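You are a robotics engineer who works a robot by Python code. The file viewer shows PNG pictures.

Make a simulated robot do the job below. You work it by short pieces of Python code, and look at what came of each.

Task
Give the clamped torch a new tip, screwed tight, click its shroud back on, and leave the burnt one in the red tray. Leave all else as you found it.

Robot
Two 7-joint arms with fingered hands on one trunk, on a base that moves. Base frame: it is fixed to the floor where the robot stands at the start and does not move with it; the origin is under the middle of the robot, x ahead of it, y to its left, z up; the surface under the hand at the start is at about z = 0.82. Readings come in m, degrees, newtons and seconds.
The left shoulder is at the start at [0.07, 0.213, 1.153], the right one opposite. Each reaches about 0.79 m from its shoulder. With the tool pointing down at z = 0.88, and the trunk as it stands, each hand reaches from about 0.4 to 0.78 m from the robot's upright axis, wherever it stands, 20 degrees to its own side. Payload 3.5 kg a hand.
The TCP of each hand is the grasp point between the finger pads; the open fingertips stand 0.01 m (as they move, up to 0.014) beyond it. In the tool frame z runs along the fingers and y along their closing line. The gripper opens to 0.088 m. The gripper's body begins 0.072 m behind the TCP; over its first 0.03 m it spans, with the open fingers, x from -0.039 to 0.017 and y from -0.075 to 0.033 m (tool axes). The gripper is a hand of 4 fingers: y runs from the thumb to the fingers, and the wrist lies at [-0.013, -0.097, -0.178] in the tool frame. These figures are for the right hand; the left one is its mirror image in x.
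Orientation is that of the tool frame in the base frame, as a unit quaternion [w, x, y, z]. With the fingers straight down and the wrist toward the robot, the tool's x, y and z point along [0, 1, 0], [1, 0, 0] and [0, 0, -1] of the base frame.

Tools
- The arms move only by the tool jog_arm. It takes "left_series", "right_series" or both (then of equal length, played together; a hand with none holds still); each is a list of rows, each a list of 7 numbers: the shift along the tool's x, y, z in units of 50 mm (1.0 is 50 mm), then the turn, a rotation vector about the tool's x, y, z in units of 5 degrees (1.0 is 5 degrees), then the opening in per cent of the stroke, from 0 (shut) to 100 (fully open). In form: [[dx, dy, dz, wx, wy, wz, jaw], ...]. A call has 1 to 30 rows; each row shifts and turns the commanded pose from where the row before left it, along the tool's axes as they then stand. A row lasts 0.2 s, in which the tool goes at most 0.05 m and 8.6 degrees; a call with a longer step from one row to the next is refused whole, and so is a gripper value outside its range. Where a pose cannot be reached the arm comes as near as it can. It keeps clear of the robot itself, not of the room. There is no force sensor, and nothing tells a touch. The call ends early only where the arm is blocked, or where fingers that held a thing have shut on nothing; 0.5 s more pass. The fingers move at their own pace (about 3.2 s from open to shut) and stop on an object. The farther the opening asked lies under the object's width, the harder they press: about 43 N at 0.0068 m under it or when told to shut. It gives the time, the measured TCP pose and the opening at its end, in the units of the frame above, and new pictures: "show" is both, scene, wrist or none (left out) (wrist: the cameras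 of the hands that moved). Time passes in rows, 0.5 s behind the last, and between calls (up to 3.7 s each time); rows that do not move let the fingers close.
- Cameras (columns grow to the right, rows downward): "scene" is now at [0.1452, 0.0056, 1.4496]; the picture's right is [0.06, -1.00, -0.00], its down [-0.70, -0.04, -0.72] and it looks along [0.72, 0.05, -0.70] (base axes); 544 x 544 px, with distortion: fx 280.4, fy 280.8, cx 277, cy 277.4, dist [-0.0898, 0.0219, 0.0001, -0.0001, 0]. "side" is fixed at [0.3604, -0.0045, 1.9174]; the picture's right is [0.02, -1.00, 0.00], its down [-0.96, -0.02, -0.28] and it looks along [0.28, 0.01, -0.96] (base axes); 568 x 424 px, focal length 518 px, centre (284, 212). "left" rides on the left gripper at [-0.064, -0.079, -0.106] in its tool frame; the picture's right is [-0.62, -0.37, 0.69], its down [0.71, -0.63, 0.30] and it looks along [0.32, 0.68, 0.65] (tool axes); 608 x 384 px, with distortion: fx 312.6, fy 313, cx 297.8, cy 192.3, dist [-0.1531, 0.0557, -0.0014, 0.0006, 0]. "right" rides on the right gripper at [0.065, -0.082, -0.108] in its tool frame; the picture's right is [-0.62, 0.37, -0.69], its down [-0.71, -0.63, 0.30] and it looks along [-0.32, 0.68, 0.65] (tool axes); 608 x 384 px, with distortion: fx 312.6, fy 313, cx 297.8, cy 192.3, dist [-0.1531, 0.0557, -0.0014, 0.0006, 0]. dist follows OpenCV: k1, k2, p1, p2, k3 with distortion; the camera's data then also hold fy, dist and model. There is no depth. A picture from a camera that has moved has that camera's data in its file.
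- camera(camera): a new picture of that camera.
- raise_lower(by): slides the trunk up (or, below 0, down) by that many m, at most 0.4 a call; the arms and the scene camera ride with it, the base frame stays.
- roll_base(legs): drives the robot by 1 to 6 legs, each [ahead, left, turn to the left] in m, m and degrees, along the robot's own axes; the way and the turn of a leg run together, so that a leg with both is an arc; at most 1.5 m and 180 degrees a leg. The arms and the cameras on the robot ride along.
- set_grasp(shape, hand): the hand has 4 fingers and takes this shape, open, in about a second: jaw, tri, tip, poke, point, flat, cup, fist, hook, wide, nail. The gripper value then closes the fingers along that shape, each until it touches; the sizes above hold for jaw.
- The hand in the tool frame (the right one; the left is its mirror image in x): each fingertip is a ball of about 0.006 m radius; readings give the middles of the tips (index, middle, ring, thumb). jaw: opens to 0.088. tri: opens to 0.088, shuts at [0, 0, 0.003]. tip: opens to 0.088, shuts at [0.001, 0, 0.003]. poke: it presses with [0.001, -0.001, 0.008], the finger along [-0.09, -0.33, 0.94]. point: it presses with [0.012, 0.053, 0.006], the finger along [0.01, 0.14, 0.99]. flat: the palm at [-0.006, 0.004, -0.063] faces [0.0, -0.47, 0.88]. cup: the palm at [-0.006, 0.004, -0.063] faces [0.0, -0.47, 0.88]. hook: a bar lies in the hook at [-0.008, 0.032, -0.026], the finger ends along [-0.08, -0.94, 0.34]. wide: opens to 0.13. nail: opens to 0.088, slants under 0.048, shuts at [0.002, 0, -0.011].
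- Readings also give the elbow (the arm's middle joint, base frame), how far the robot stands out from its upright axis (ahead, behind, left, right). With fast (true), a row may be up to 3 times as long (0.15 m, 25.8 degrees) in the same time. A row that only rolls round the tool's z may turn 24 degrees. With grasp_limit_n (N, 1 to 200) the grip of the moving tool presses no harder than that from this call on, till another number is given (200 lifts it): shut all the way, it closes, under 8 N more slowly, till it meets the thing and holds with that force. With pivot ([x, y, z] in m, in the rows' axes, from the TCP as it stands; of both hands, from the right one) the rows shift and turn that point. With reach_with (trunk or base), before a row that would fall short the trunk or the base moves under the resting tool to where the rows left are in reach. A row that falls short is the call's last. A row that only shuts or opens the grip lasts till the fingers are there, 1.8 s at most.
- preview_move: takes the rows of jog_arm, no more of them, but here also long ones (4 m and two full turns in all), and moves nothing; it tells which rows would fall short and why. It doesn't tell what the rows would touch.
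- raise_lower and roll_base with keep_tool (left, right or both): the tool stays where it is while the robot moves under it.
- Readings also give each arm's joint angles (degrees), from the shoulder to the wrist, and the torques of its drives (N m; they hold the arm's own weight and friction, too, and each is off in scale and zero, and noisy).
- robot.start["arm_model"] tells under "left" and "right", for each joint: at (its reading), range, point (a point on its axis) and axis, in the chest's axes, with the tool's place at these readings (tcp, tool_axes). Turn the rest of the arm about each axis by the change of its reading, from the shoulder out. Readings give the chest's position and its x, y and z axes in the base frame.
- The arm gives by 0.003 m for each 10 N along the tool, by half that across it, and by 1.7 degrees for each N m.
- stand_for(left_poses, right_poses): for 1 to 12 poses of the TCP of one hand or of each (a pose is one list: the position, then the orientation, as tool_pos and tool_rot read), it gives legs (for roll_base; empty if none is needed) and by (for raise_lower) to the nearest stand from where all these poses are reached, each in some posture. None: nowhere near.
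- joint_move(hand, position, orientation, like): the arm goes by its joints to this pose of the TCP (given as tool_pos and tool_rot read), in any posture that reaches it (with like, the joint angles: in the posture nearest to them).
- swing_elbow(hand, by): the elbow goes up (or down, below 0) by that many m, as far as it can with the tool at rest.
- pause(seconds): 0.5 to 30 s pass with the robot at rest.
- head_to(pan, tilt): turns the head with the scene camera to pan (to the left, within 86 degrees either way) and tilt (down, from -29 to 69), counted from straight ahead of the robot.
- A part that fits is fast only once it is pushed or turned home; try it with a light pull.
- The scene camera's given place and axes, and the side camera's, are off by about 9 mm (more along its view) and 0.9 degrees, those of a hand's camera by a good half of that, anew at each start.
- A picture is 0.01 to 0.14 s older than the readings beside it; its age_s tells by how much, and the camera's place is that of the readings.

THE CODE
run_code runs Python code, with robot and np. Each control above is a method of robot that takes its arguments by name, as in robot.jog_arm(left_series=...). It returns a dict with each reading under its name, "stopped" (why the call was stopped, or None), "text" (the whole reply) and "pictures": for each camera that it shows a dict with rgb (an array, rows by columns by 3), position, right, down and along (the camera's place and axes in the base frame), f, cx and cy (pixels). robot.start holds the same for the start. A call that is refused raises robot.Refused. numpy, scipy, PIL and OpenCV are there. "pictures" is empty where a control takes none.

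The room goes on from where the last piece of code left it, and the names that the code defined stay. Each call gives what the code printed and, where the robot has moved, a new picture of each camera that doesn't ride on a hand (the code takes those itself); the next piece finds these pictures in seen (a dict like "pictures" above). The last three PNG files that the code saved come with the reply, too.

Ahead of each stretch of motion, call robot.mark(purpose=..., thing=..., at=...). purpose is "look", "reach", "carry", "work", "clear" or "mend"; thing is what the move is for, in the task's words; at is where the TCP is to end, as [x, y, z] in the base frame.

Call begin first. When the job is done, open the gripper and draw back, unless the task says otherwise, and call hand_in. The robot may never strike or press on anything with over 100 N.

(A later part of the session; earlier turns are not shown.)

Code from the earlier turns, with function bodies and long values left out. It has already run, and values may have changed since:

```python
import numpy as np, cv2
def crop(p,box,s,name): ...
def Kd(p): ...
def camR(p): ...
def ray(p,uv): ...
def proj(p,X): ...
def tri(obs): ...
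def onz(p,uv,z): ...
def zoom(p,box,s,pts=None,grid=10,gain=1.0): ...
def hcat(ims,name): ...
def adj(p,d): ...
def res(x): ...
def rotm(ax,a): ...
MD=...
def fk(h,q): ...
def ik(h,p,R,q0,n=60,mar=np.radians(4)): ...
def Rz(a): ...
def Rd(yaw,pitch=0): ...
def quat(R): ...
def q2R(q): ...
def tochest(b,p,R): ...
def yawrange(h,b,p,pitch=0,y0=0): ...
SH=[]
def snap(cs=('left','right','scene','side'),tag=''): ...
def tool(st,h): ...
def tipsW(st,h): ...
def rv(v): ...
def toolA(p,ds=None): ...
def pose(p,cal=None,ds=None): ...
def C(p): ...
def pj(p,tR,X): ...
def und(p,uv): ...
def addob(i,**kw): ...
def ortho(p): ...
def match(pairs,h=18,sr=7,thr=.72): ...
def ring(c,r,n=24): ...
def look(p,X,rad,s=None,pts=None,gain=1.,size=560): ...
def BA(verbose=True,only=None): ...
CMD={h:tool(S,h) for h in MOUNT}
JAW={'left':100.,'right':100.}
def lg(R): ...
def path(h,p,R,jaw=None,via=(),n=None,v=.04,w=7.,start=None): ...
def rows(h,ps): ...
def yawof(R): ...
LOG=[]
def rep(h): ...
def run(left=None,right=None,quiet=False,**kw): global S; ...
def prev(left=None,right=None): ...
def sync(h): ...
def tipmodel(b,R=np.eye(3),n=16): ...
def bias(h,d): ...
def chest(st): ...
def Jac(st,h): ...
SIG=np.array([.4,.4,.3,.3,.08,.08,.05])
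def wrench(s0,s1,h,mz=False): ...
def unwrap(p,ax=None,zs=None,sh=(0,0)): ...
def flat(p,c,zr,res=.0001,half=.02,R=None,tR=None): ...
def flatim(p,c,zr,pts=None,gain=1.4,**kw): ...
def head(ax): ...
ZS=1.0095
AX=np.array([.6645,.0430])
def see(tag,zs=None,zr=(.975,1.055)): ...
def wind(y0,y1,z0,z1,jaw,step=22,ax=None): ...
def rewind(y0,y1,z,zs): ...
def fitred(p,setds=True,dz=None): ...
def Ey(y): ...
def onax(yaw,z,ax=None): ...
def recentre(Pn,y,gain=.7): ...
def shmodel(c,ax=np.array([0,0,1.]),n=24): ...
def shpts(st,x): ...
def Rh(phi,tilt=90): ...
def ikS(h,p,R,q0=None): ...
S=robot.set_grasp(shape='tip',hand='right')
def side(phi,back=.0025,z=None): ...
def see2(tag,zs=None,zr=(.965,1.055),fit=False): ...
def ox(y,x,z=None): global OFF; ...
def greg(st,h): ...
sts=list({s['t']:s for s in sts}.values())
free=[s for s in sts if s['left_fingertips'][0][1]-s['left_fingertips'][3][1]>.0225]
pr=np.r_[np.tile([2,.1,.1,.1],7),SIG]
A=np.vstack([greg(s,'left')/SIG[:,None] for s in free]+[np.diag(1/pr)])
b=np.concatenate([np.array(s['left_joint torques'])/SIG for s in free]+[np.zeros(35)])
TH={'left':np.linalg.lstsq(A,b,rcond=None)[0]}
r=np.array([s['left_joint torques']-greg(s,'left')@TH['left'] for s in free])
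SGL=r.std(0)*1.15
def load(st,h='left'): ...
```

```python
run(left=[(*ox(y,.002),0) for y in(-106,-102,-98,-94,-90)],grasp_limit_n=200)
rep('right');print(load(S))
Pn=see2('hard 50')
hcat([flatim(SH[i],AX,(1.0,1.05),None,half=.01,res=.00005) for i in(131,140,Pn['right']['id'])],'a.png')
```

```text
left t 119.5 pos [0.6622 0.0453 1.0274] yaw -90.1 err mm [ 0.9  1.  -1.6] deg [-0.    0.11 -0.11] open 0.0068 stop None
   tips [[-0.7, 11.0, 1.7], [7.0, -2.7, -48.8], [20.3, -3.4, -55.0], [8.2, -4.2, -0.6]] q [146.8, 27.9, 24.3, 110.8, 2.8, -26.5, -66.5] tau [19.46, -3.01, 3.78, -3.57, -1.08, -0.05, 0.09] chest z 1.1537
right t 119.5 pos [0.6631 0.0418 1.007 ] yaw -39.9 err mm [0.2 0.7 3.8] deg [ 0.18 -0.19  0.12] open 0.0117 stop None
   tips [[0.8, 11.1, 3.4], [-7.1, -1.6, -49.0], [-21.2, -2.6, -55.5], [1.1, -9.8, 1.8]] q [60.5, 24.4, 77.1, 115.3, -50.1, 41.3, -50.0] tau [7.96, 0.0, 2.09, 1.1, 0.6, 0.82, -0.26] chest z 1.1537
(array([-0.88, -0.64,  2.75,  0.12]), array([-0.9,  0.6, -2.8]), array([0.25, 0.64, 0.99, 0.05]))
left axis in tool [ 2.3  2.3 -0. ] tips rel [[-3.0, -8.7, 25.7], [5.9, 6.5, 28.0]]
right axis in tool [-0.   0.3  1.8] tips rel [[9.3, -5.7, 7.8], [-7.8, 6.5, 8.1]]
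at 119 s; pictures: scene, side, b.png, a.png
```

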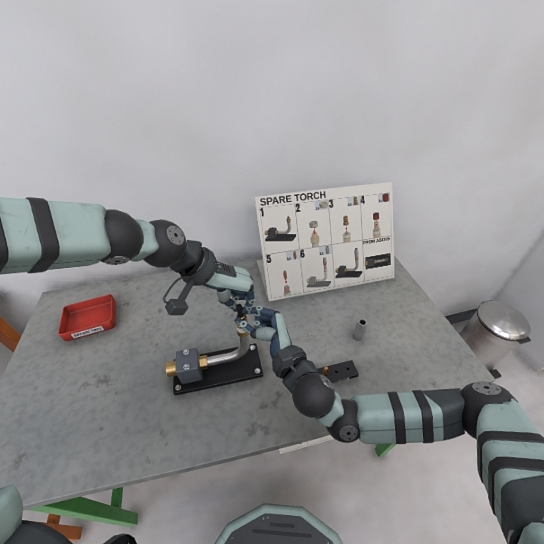

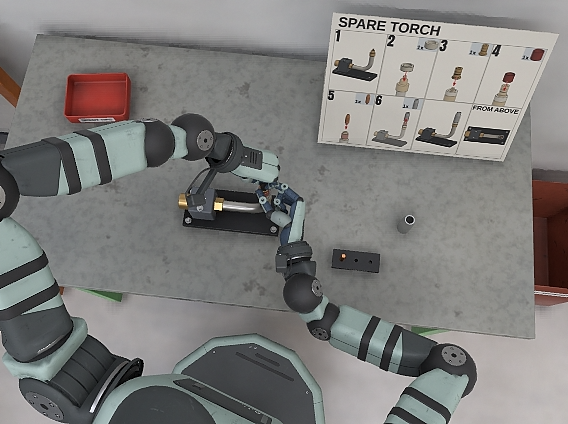

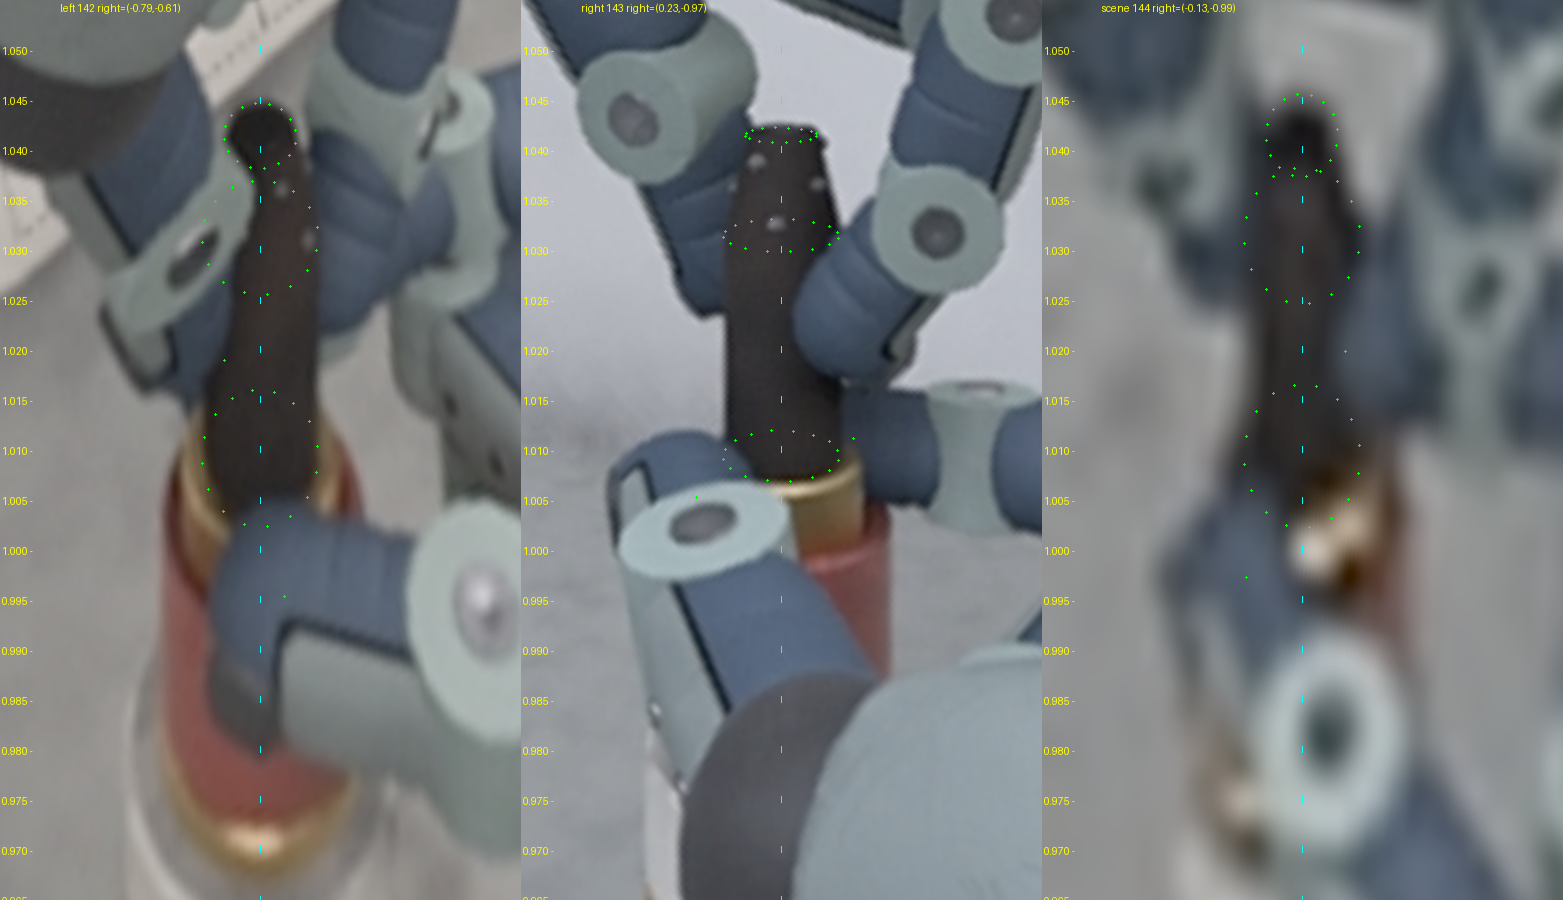

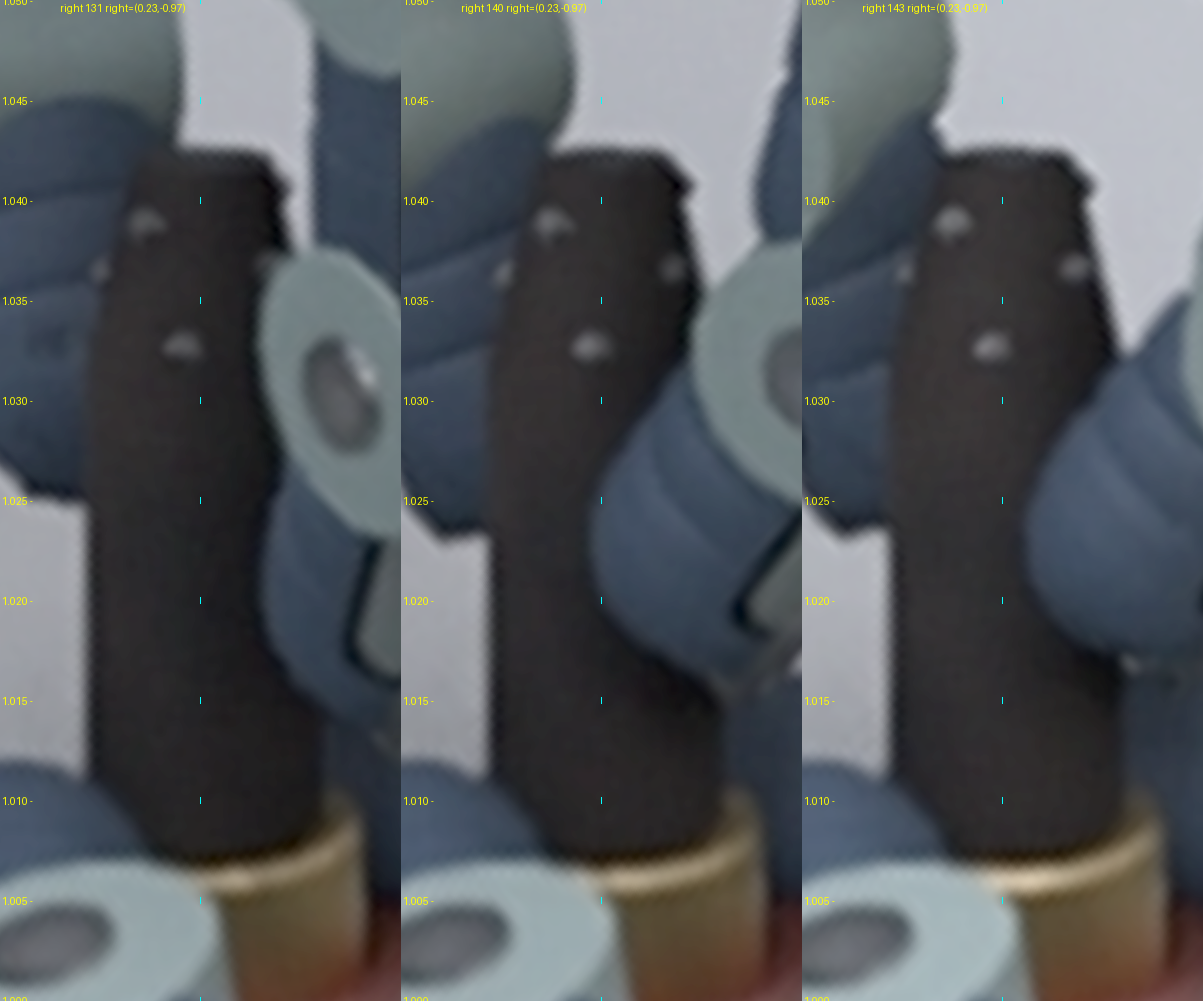

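```python
EL=np.array([.001,-.001,0])
def Rl(yaw,tilt):return Rd(yaw)@rotm([0,1,0],-np.radians(tilt))
def lside(yaw,tilt=75,z=1.0265):
    R=Rl(yaw,tilt);return np.r_[AX,z]-EL-R@[-.0005,0,.0018],R
tgt=lside(-30)
q,e,el=ikS('left',*tgt);print(np.degrees(q).round(),e,el.round(2))
q,e,el=ikS('left',*lside(15),q);print(np.degrees(q).round(),e,el.round(2))
JAW['left']=27
ps=[(*CMD['left'],27)]+path('left',*tgt,jaw=27,w=8)
prev(left=ps+[(*lside(y),27) for y in(-10,15)])
robot.mark(purpose='mend',thing='burnt tip',at=[*map(float,tgt[0])])
run(left=ps)
rep('right')
def see3(tag,zs=None,zr=(.975,1.055),z=1.0265):
    Pn=snap(('left','right','scene'),tag=tag)
    t,R=tool(S,'left');print('grip point in left tool',((np.r_[AX,z]-t)@R*1e3).round(1))
    for h in('left','right'):print(h,'tips rel',((tipsW(S,h)[[0,3]]-np.r_[AX,1.0])*1e3).round(1).tolist())
    pts=np.vstack([tipmodel(np.r_[AX,zs or ZS]),tipsW(S,'left')[[0,3]]])
    hcat([flatim(Pn[c],AX,zr,pts,half=.026) for c in('left','right','scene')],'b.png');return Pn
Pn=see3('left side')
```

```text
[116.  64.  36. 118. -19. -11. -15.] 1.0084111232248727e-05 [0.56 0.48 1.2 ]
[100.  44.  30. 140. -80.  58. -53.] 0.010990658905234528 [0.61 0.39 1.17]
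every row is in reach
left fingertips at the last pose, as now bent (base frame): [[0.674, 0.045, 1.028], [0.65, 0.092, 1.033], [0.645, 0.1, 1.021], [0.66, 0.046, 1.02]]
left t 124.5 pos [0.6643 0.0446 1.0272] yaw -30.0 err mm [-0.1 -1.   0.7] deg [ 0.08 -0.34 -0.03] open 0.0237 stop None
   tips [[0.3, 18.6, 3.1], [7.1, -3.5, -39.9], [20.6, -5.7, -48.0], [0.0, -18.4, 3.4]] q [117.6, 62.6, 33.4, 117.3, -21.2, -10.4, -14.4] tau [14.48, -5.67, 4.36, -0.15, -1.08, -0.27, -0.12] chest z 1.1542
right t 124.5 pos [0.6632 0.0417 1.007 ] yaw -40.0 err mm [0.3 0.6 3.8] deg [ 0.32 -0.12 -0.02] open 0.0117 stop None
   tips [[0.8, 10.1, 3.7], [-7.1, -1.6, -49.0], [-21.2, -2.6, -55.5], [0.8, -11.5, 2.2]] q [60.5, 24.4, 77.1, 115.2, -50.2, 41.3, -50.0] tau [8.13, 0.33, 2.21, 0.99, 0.53, 0.87, -0.31] chest z 1.1542
grip point in left tool [0.3 1.  1.4]
left tips rel [[14.5, -10.2, 26.2], [-17.8, 8.0, 26.2]]
right tips rel [[8.8, -5.0, 7.8], [-8.7, 7.8, 7.8]]
at 125 s; pictures: scene, side, b.png
```

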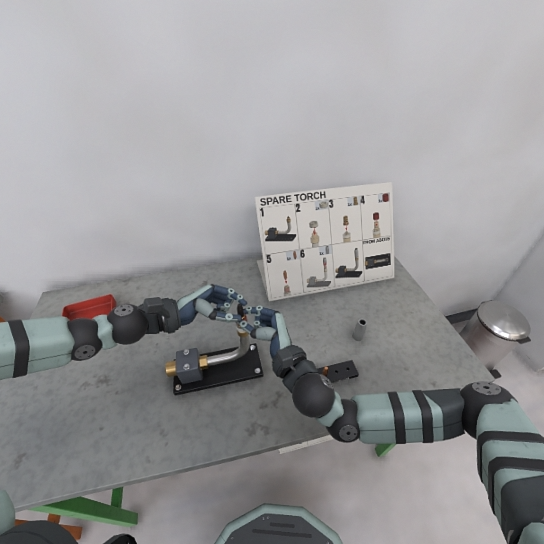

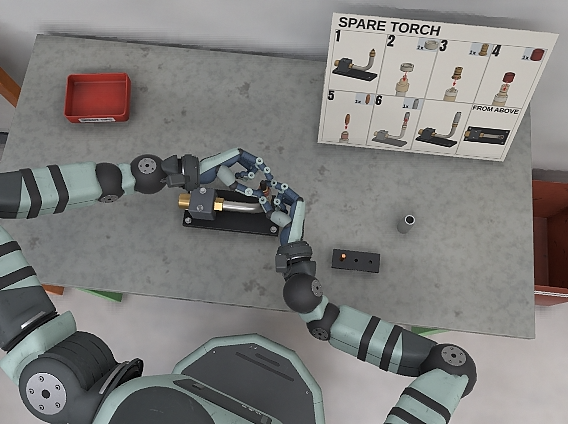

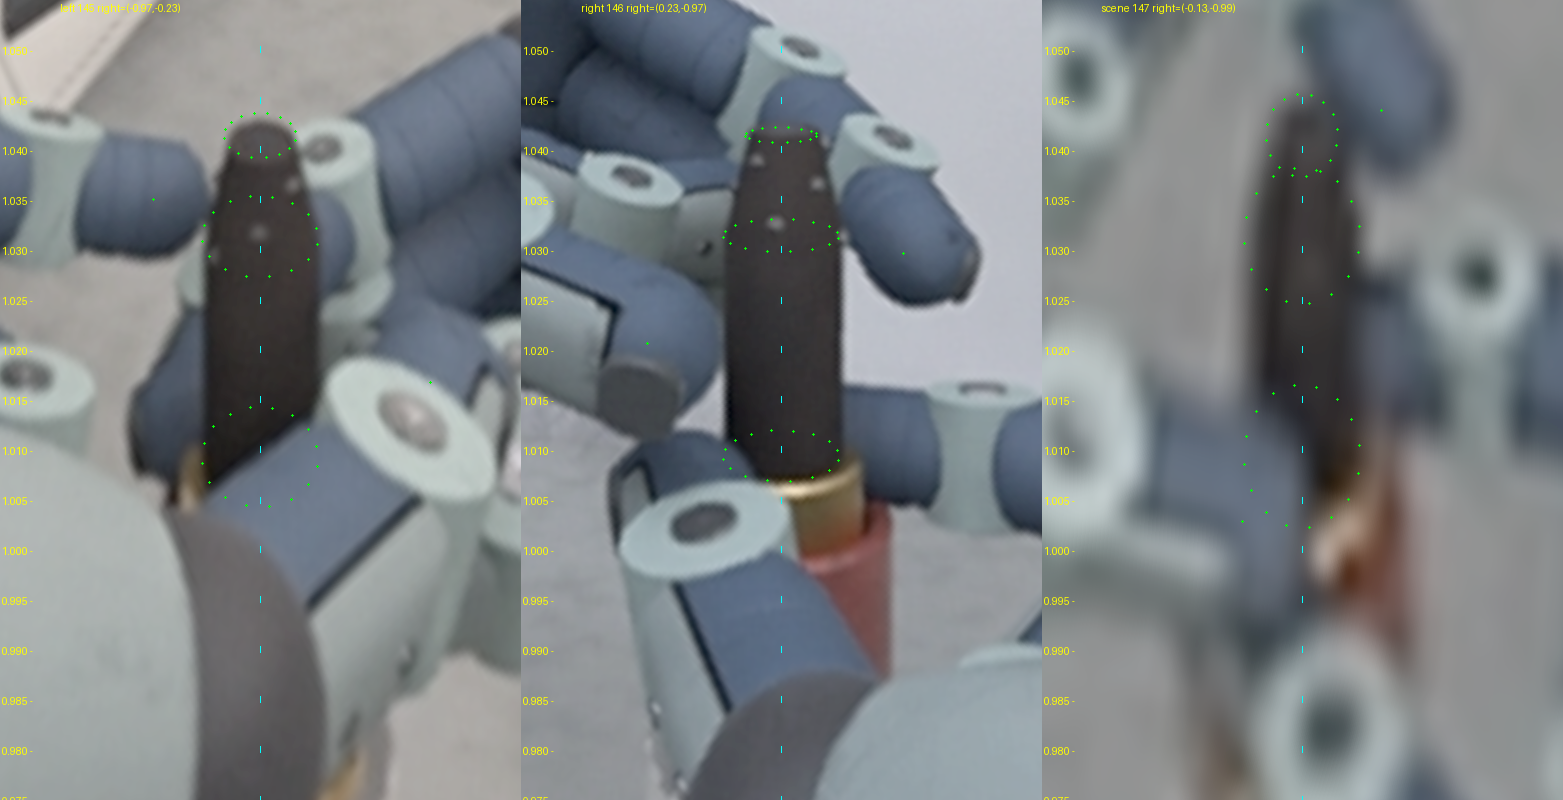

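```python
robot.mark(purpose='work',thing='burnt tip',at=[*map(float,AX),1.025])
Pb=Pn
run(left=[(*lside(-30,z=1.025),22),(*lside(-30,z=1.025),0)]+[(*lside(y,z=1.025),0) for y in(-28,-24,-19,-14,-10)],grasp_limit_n=200)
rep('right');print(load(S))
Pn=see3('left side 20',z=1.025)
hcat([flatim(SH[i],AX,(1.0,1.05),None,half=.01,res=.00005) for i in(131,Pb['right']['id'],Pn['right']['id'])],'a.png')
```

```text
left t 127.3 pos [0.6546 0.0337 1.0262] yaw -11.6 err mm [ -9.2 -12.1   1.2] deg [ 0.31 -0.06 -1.65] open 0.0082 stop None
   tips [[-2.4, 6.4, 0.9], [6.8, -1.4, -49.2], [20.6, -4.1, -54.8], [-2.8, 1.7, -1.3]] q [114.3, 65.0, 35.2, 131.9, -23.4, 20.1, -19.0] tau [15.27, 5.42, 3.35, -6.24, -1.86, 2.4, 0.19] chest z 1.1541
right t 127.3 pos [0.6629 0.0411 1.0076] yaw -40.0 err mm [0.  0.  4.4] deg [ 0.32 -0.3   0.05] open 0.0116 stop None
   tips [[1.4, 11.4, 2.6], [-7.1, -1.6, -49.0], [-21.2, -2.6, -55.5], [0.8, -11.5, 2.2]] q [60.5, 24.0, 77.1, 114.8, -49.8, 41.3, -49.8] tau [8.71, 2.36, 2.42, 1.19, -0.2, 1.03, -0.24] chest z 1.1541
(array([ 5.46, 27.38,  5.6 , -0.26]), array([  2. ,  -0.2, -28.4]), array([0.98, 2.73, 0.56, 0.16]))
grip point in left tool [  4.1   7.8 -10.4]
left tips rel [[-3.9, -12.1, 28.3], [-8.1, -9.1, 29.2]]
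right tips rel [[8.8, -7.2, 9.0], [-9.0, 7.2, 8.4]]
at 127 s; pictures: scene, side, b.png, a.png
```

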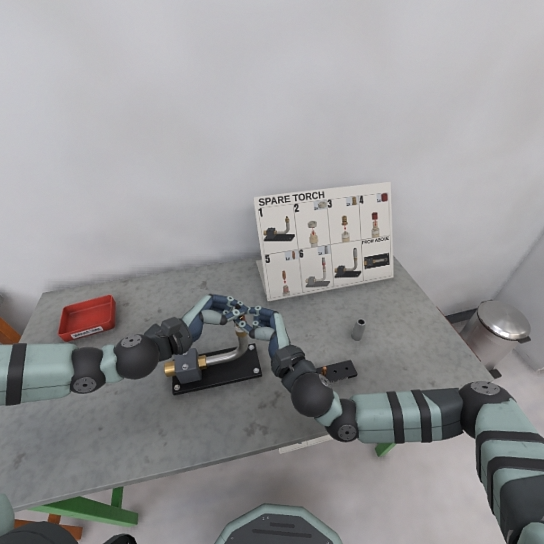

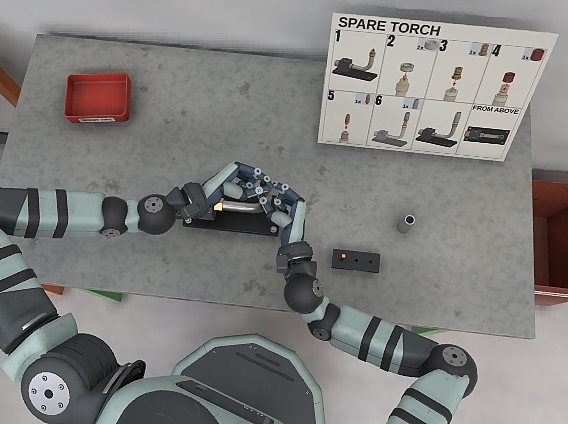

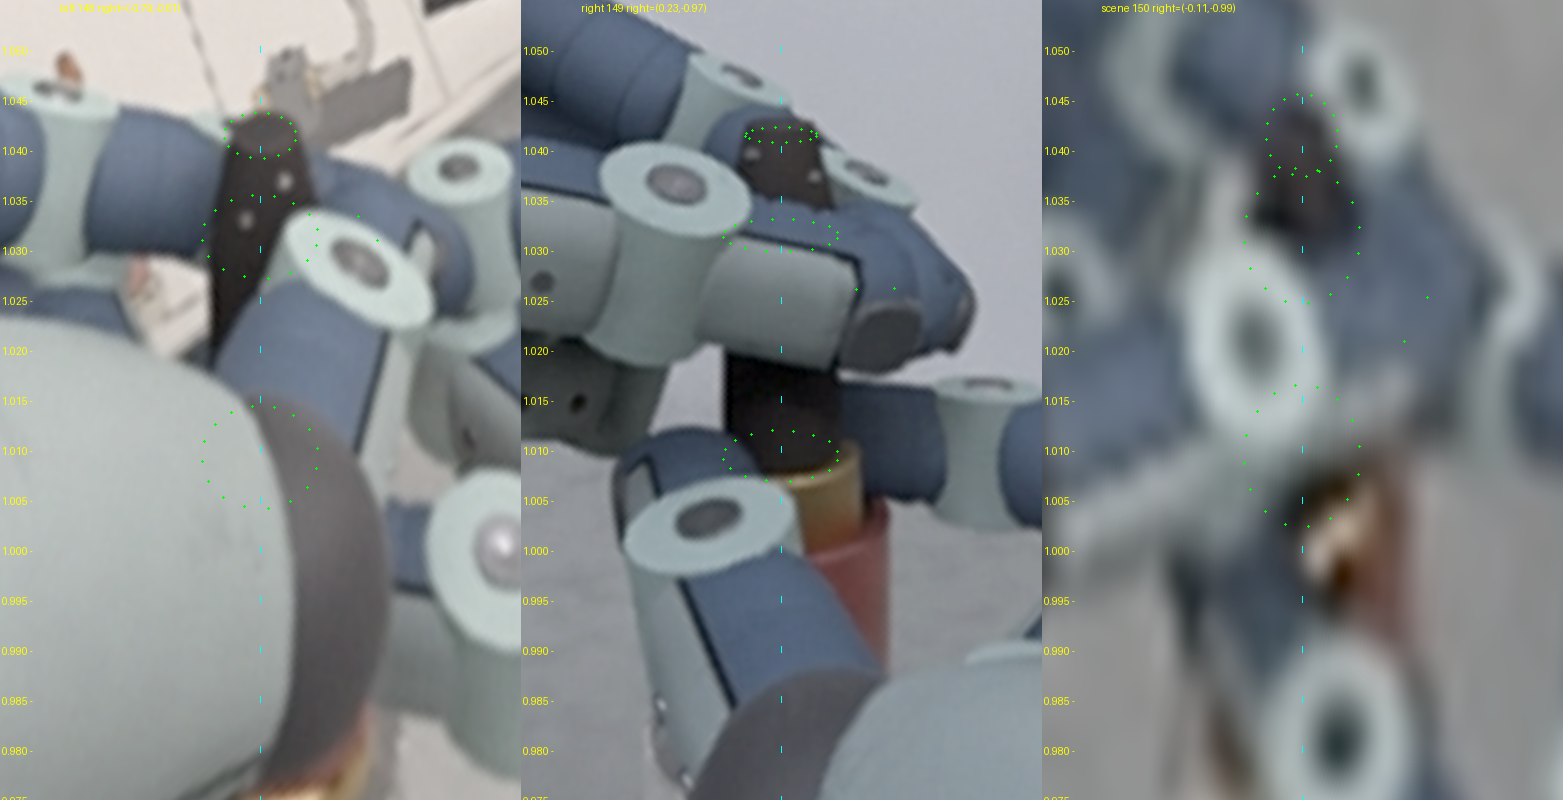

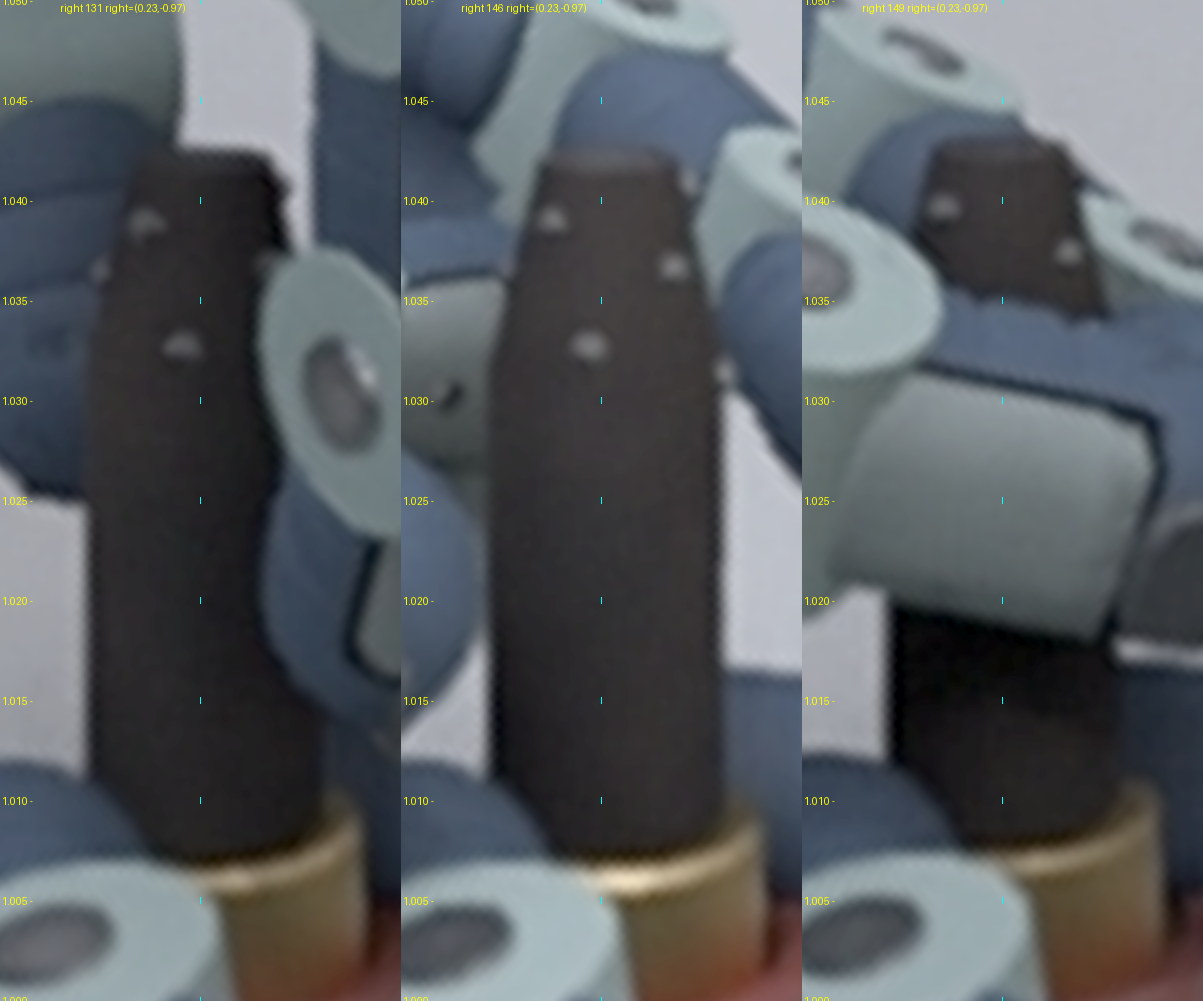

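```python
def lside(yaw,d=.0035,tilt=75,z=1.025):
    R=Rl(yaw,tilt);return np.r_[AX,z]-EL-R@[-.0005,0,d],R
robot.mark(purpose='mend',thing='burnt tip',at=[*map(float,lside(-35)[0])])
run(left=[(*CMD['left'],27)]+[(*lside(y),27) for y in(-14,-21,-28,-33,-35)],grasp_limit_n=20)
rep('right')
Pn=see3('left side again',z=1.025)
```

```text
left t 129.7 pos [0.6669 0.0465 1.0273] yaw -35.2 err mm [ 1.4 -0.4  1.9] deg [-0.11  0.03 -0.16] open 0.0261 stop None
   tips [[0.2, 18.2, 2.9], [7.9, -2.7, -39.9], [21.1, -6.1, -47.0], [-0.1, -19.0, 1.7]] q [116.0, 61.4, 35.2, 112.6, -21.2, -18.2, -13.4] tau [15.66, -5.4, 4.43, -0.79, -0.95, -0.32, -0.05] chest z 1.1531
right t 129.7 pos [0.6625 0.0432 1.0075] yaw -39.9 err mm [-0.4  2.1  4.3] deg [ 0.18 -0.19  0.12] open 0.0117 stop None
   tips [[1.2, 10.4, 2.6], [-7.1, -1.6, -49.0], [-21.2, -2.6, -55.5], [0.8, -11.5, 2.2]] q [60.5, 24.4, 77.1, 115.2, -50.2, 41.3, -50.1] tau [7.74, 0.75, 2.26, 1.05, 0.51, 0.87, -0.37] chest z 1.1531
grip point in left tool [1.1 0.1 4.7]
left tips rel [[15.7, -9.2, 26.4], [-14.1, 13.1, 26.9]]
right tips rel [[7.6, -4.5, 8.7], [-9.4, 9.3, 8.3]]
at 130 s; pictures: scene, side, b.png
```

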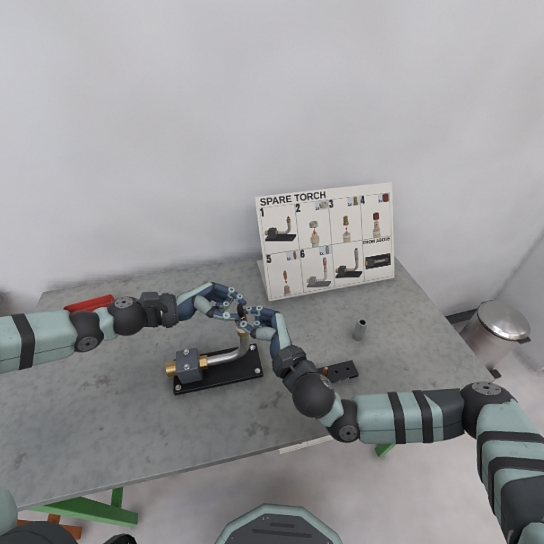

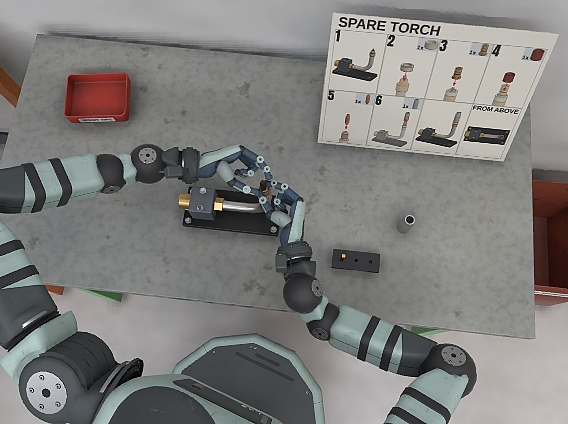

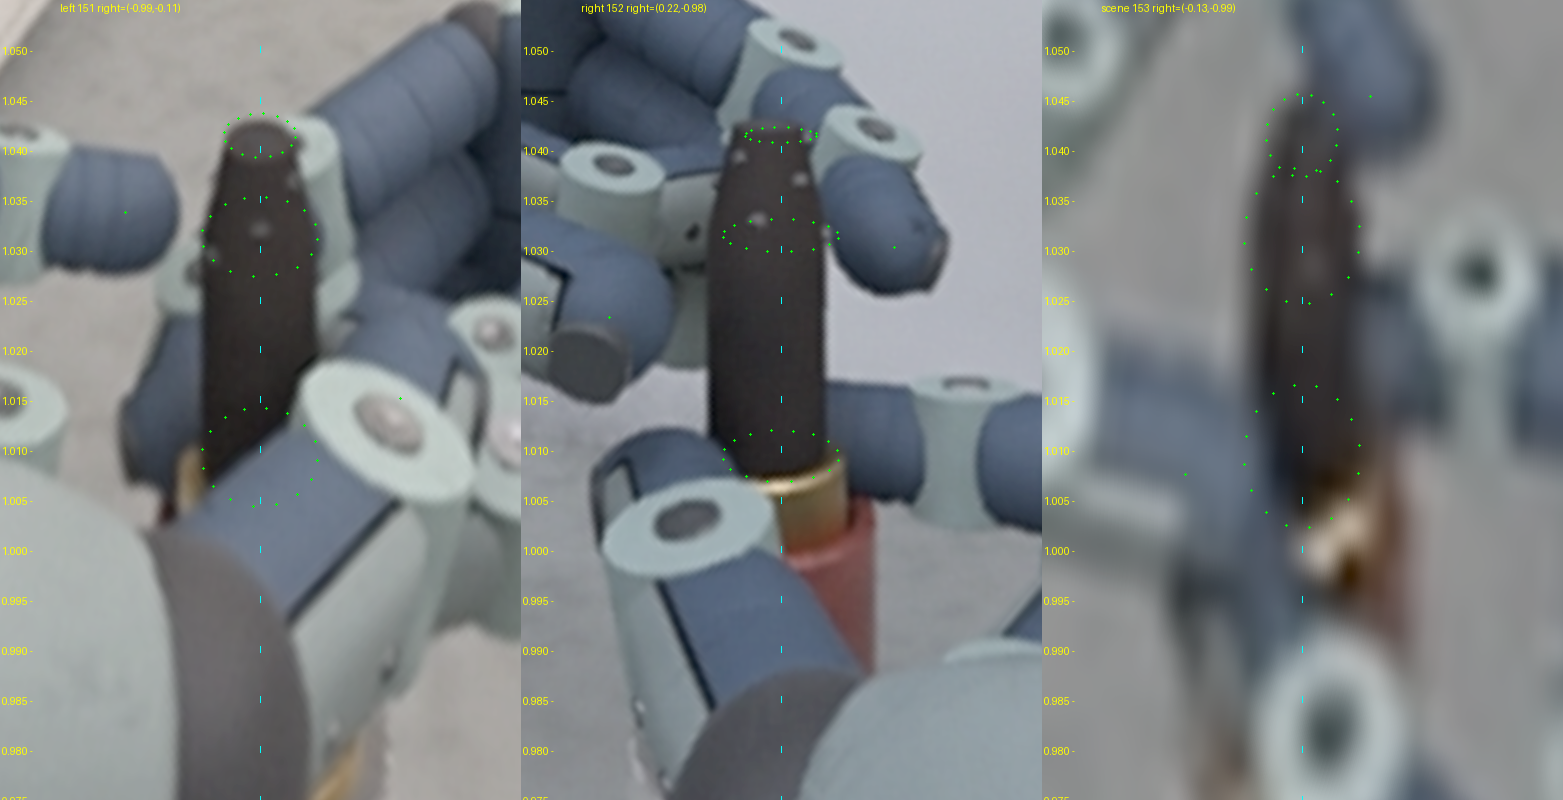

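```python
run(left=[(*lside(-35,.0023,z=1.0235),20),(*lside(-35,.0023,z=1.0235),0)],grasp_limit_n=20)
print(load(S))
Pn=see3('left side 20N',z=1.025)
```

```text
left t 131.5 pos [0.6647 0.0443 1.0248] yaw -35.2 err mm [-0.1 -1.6  1.2] deg [-0.11  0.03 -0.16] open 0.0078 stop None
   tips [[-0.7, 8.7, 2.5], [7.4, -2.1, -44.3], [20.8, -5.6, -51.4], [-0.2, -9.4, 1.5]] q [115.5, 61.2, 35.2, 112.9, -21.4, -17.6, -13.7] tau [16.64, -3.9, 4.58, -1.5, -1.14, -0.04, -0.08] chest z 1.1531
(array([-1.73,  8.82,  2.79,  0.63]), array([-1.1, -6.5, -6.7]), array([0.85, 1.64, 0.4 , 0.19]))
grip point in left tool [-0.5  0.6  1.1]
left tips rel [[5.8, -5.8, 24.8], [-8.3, 5.5, 24.6]]
right tips rel [[7.5, -4.6, 8.8], [-9.5, 9.2, 8.4]]
at 131 s; pictures: scene, side, b.png
```

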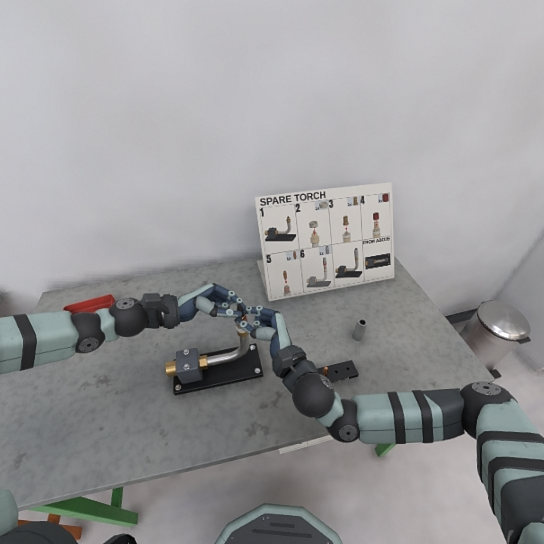

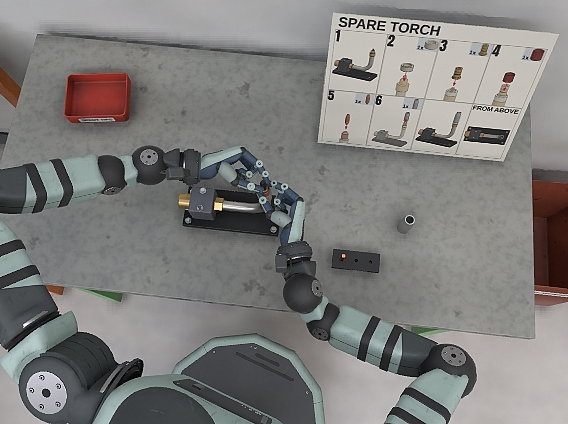

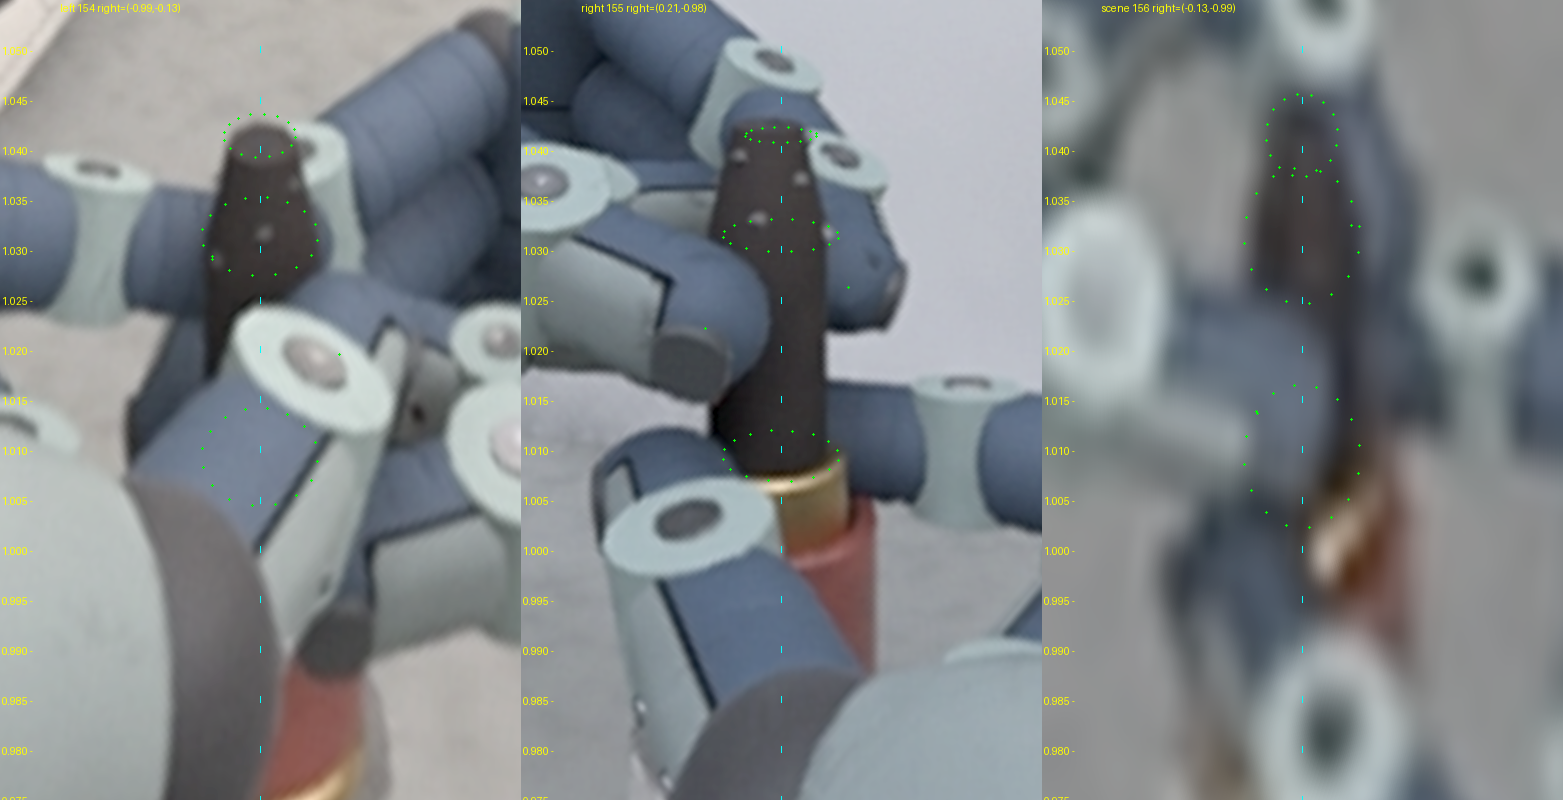

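```python
Pb=Pn;Sfree=SH[151]['st']
run(left=[(*lside(y,d,z=1.024),0) for y,d in((-35,.004),(-35,.005),(-33,.0053),(-29,.0053),(-25,.0053))],grasp_limit_n=200)
rep('right');print(load(S),load(Sfree))
Pn=see3('left side 10',z=1.025)
hcat([flatim(SH[i],AX,(1.0,1.05),None,half=.01,res=.00005) for i in(Pb['right']['id'],Pn['right']['id'])],'a.png')
```

```text
left t 132.9 pos [0.6626 0.0452 1.0245] yaw -25.6 err mm [-3.1 -3.6 -0.4] deg [ 0.08 -0.32 -0.62] open 0.0078 stop None
   tips [[-1.3, 11.6, 2.7], [6.7, -0.9, -49.9], [21.3, -4.5, -55.2], [-0.4, -5.0, 0.9]] q [117.3, 64.8, 33.8, 121.2, -20.2, -3.9, -16.0] tau [16.36, -1.18, 4.24, -3.76, -1.03, 1.15, 0.09] chest z 1.152
right t 132.9 pos [0.6621 0.043  1.0076] yaw -40.1 err mm [-0.8  1.9  4.4] deg [ 0.21 -0.26 -0.06] open 0.0116 stop None
   tips [[0.6, 11.6, 3.3], [-7.1, -1.6, -49.0], [-21.2, -2.6, -55.5], [0.7, -10.3, 1.4]] q [60.5, 24.3, 77.1, 114.9, -49.9, 41.3, -49.7] tau [8.96, 0.67, 2.71, 1.69, 0.58, 0.57, -0.26] chest z 1.152
(array([ 0.63, 16.46,  3.03,  0.95]), array([  1. ,  -6.5, -15.4]), array([0.92, 2.09, 0.46, 0.18])) (array([-3.93,  7.5 ,  1.94,  0.79]), array([-0.9, -7.5, -4.2]), array([0.86, 1.63, 0.4 , 0.2 ]))
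grip point in left tool [-0.8  2.7  1. ]
left tips rel [[7.3, -5.5, 25.1], [-6.8, 3.5, 24.6]]
right tips rel [[8.6, -4.9, 8.2], [-9.4, 7.7, 8.3]]
at 133 s; pictures: scene, side, b.png, a.png
```

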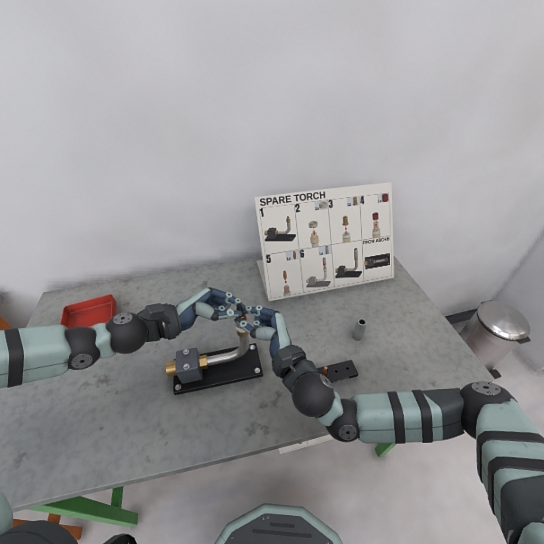

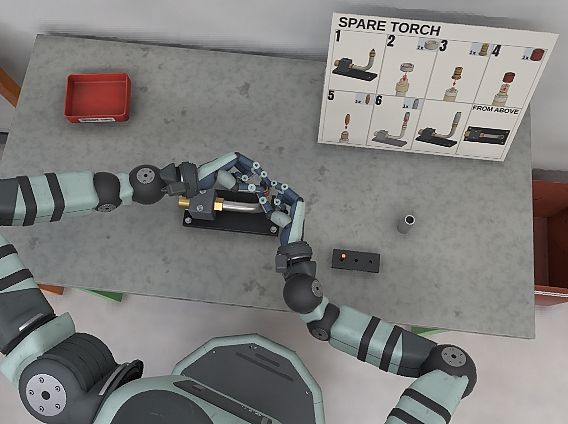

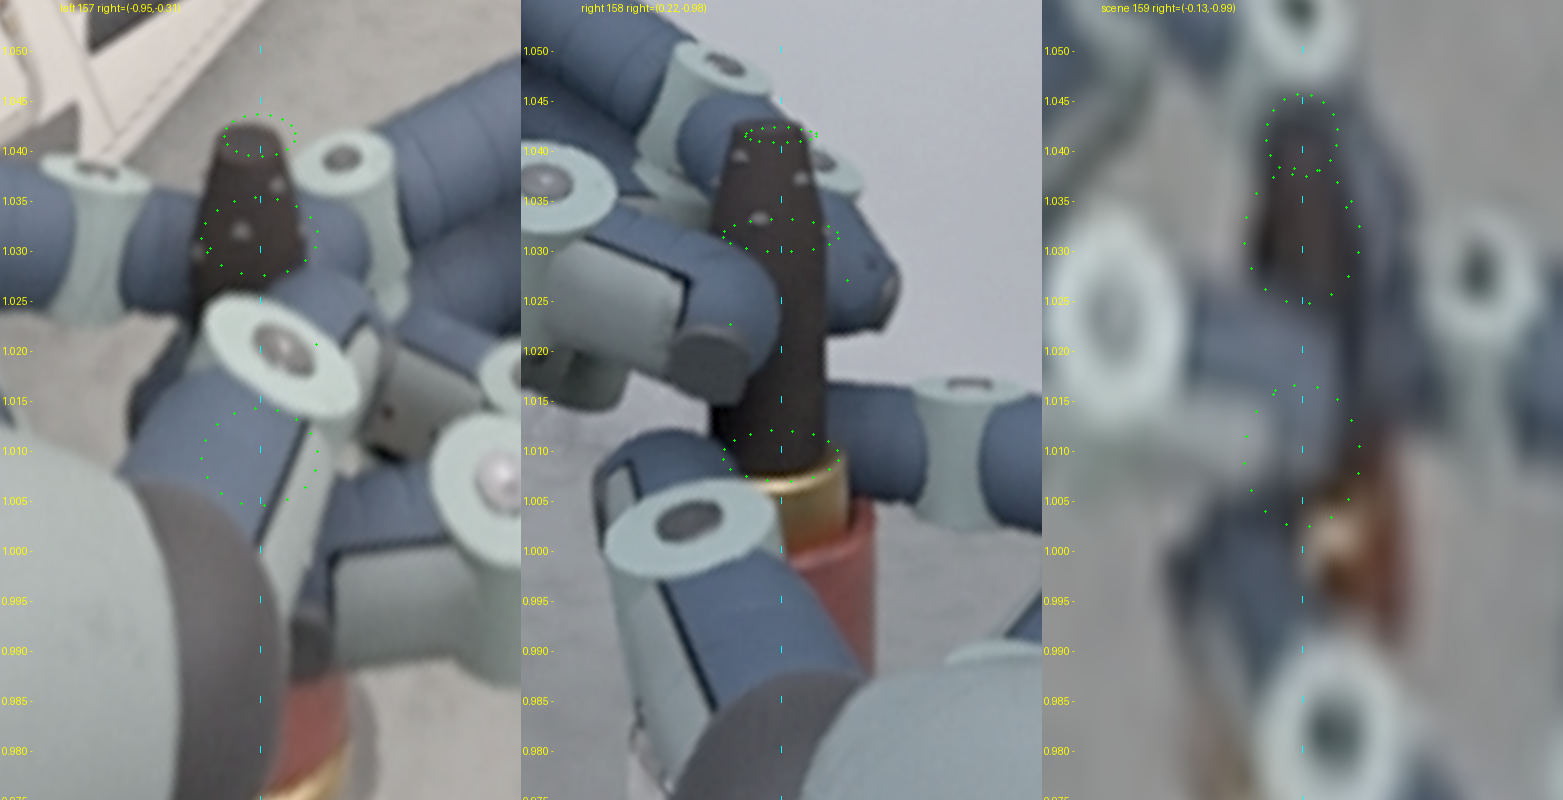

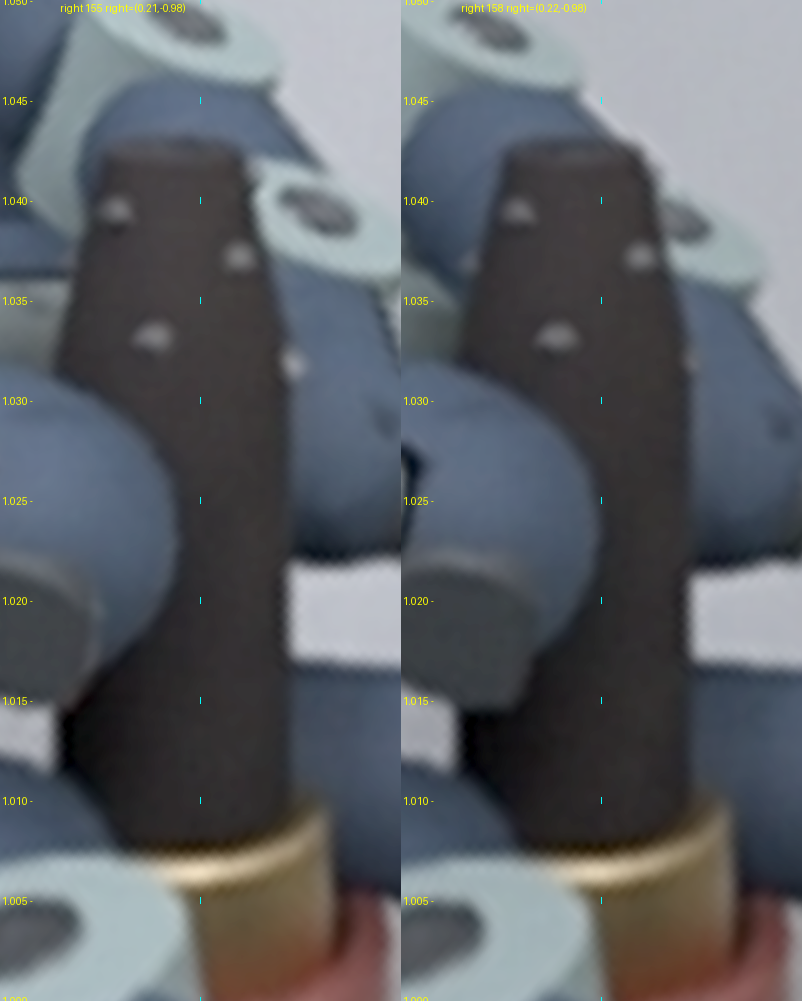

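```python
Pb=Pn
run(left=[(*lside(y,.0053,z=1.024),0) for y in(-22,-17,-13)])
rep('right');print(load(S))
Pn=see3('left side 22',z=1.025)
hcat([flatim(SH[i],AX,(1.0,1.05),None,half=.01,res=.00005) for i in(Pb['right']['id'],Pn['right']['id'])],'a.png')
```

```text
left t 133.7 pos [0.6592 0.0464 1.0253] yaw -14.1 err mm [-5.5 -2.7  0.4] deg [ 0.08 -0.3  -1.12] open 0.0087 stop None
   tips [[-0.6, 13.4, 3.4], [6.7, -0.9, -49.9], [21.3, -4.5, -55.2], [0.5, -3.4, 0.4]] q [116.5, 66.7, 33.4, 129.8, -22.0, 13.9, -18.4] tau [13.81, -0.53, 3.9, -3.3, -1.23, 1.19, -0.05] chest z 1.152
right t 133.7 pos [0.6623 0.0419 1.0074] yaw -40.0 err mm [-0.6  0.8  4.2] deg [ 0.25 -0.15  0.05] open 0.0116 stop None
   tips [[0.6, 11.6, 3.3], [-7.1, -1.6, -49.0], [-21.2, -2.6, -55.5], [0.7, -10.3, 1.4]] q [60.6, 24.3, 77.1, 114.9, -49.8, 41.2, -49.6] tau [8.28, 0.25, 2.44, 1.44, 0.5, 0.8, -0.29] chest z 1.152
(array([2.400e+00, 1.505e+01, 2.500e+00, 1.000e-02]), array([  1.5,  -1.3, -15.3]), array([1.02, 2.69, 0.55, 0.16]))
grip point in left tool [-0.2  6.   2. ]
left tips rel [[6.9, -3.2, 25.1], [-8.7, 4.0, 24.7]]
right tips rel [[8.8, -6.0, 8.0], [-9.2, 6.6, 8.1]]
at 134 s; pictures: scene, side, b.png, a.png
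```

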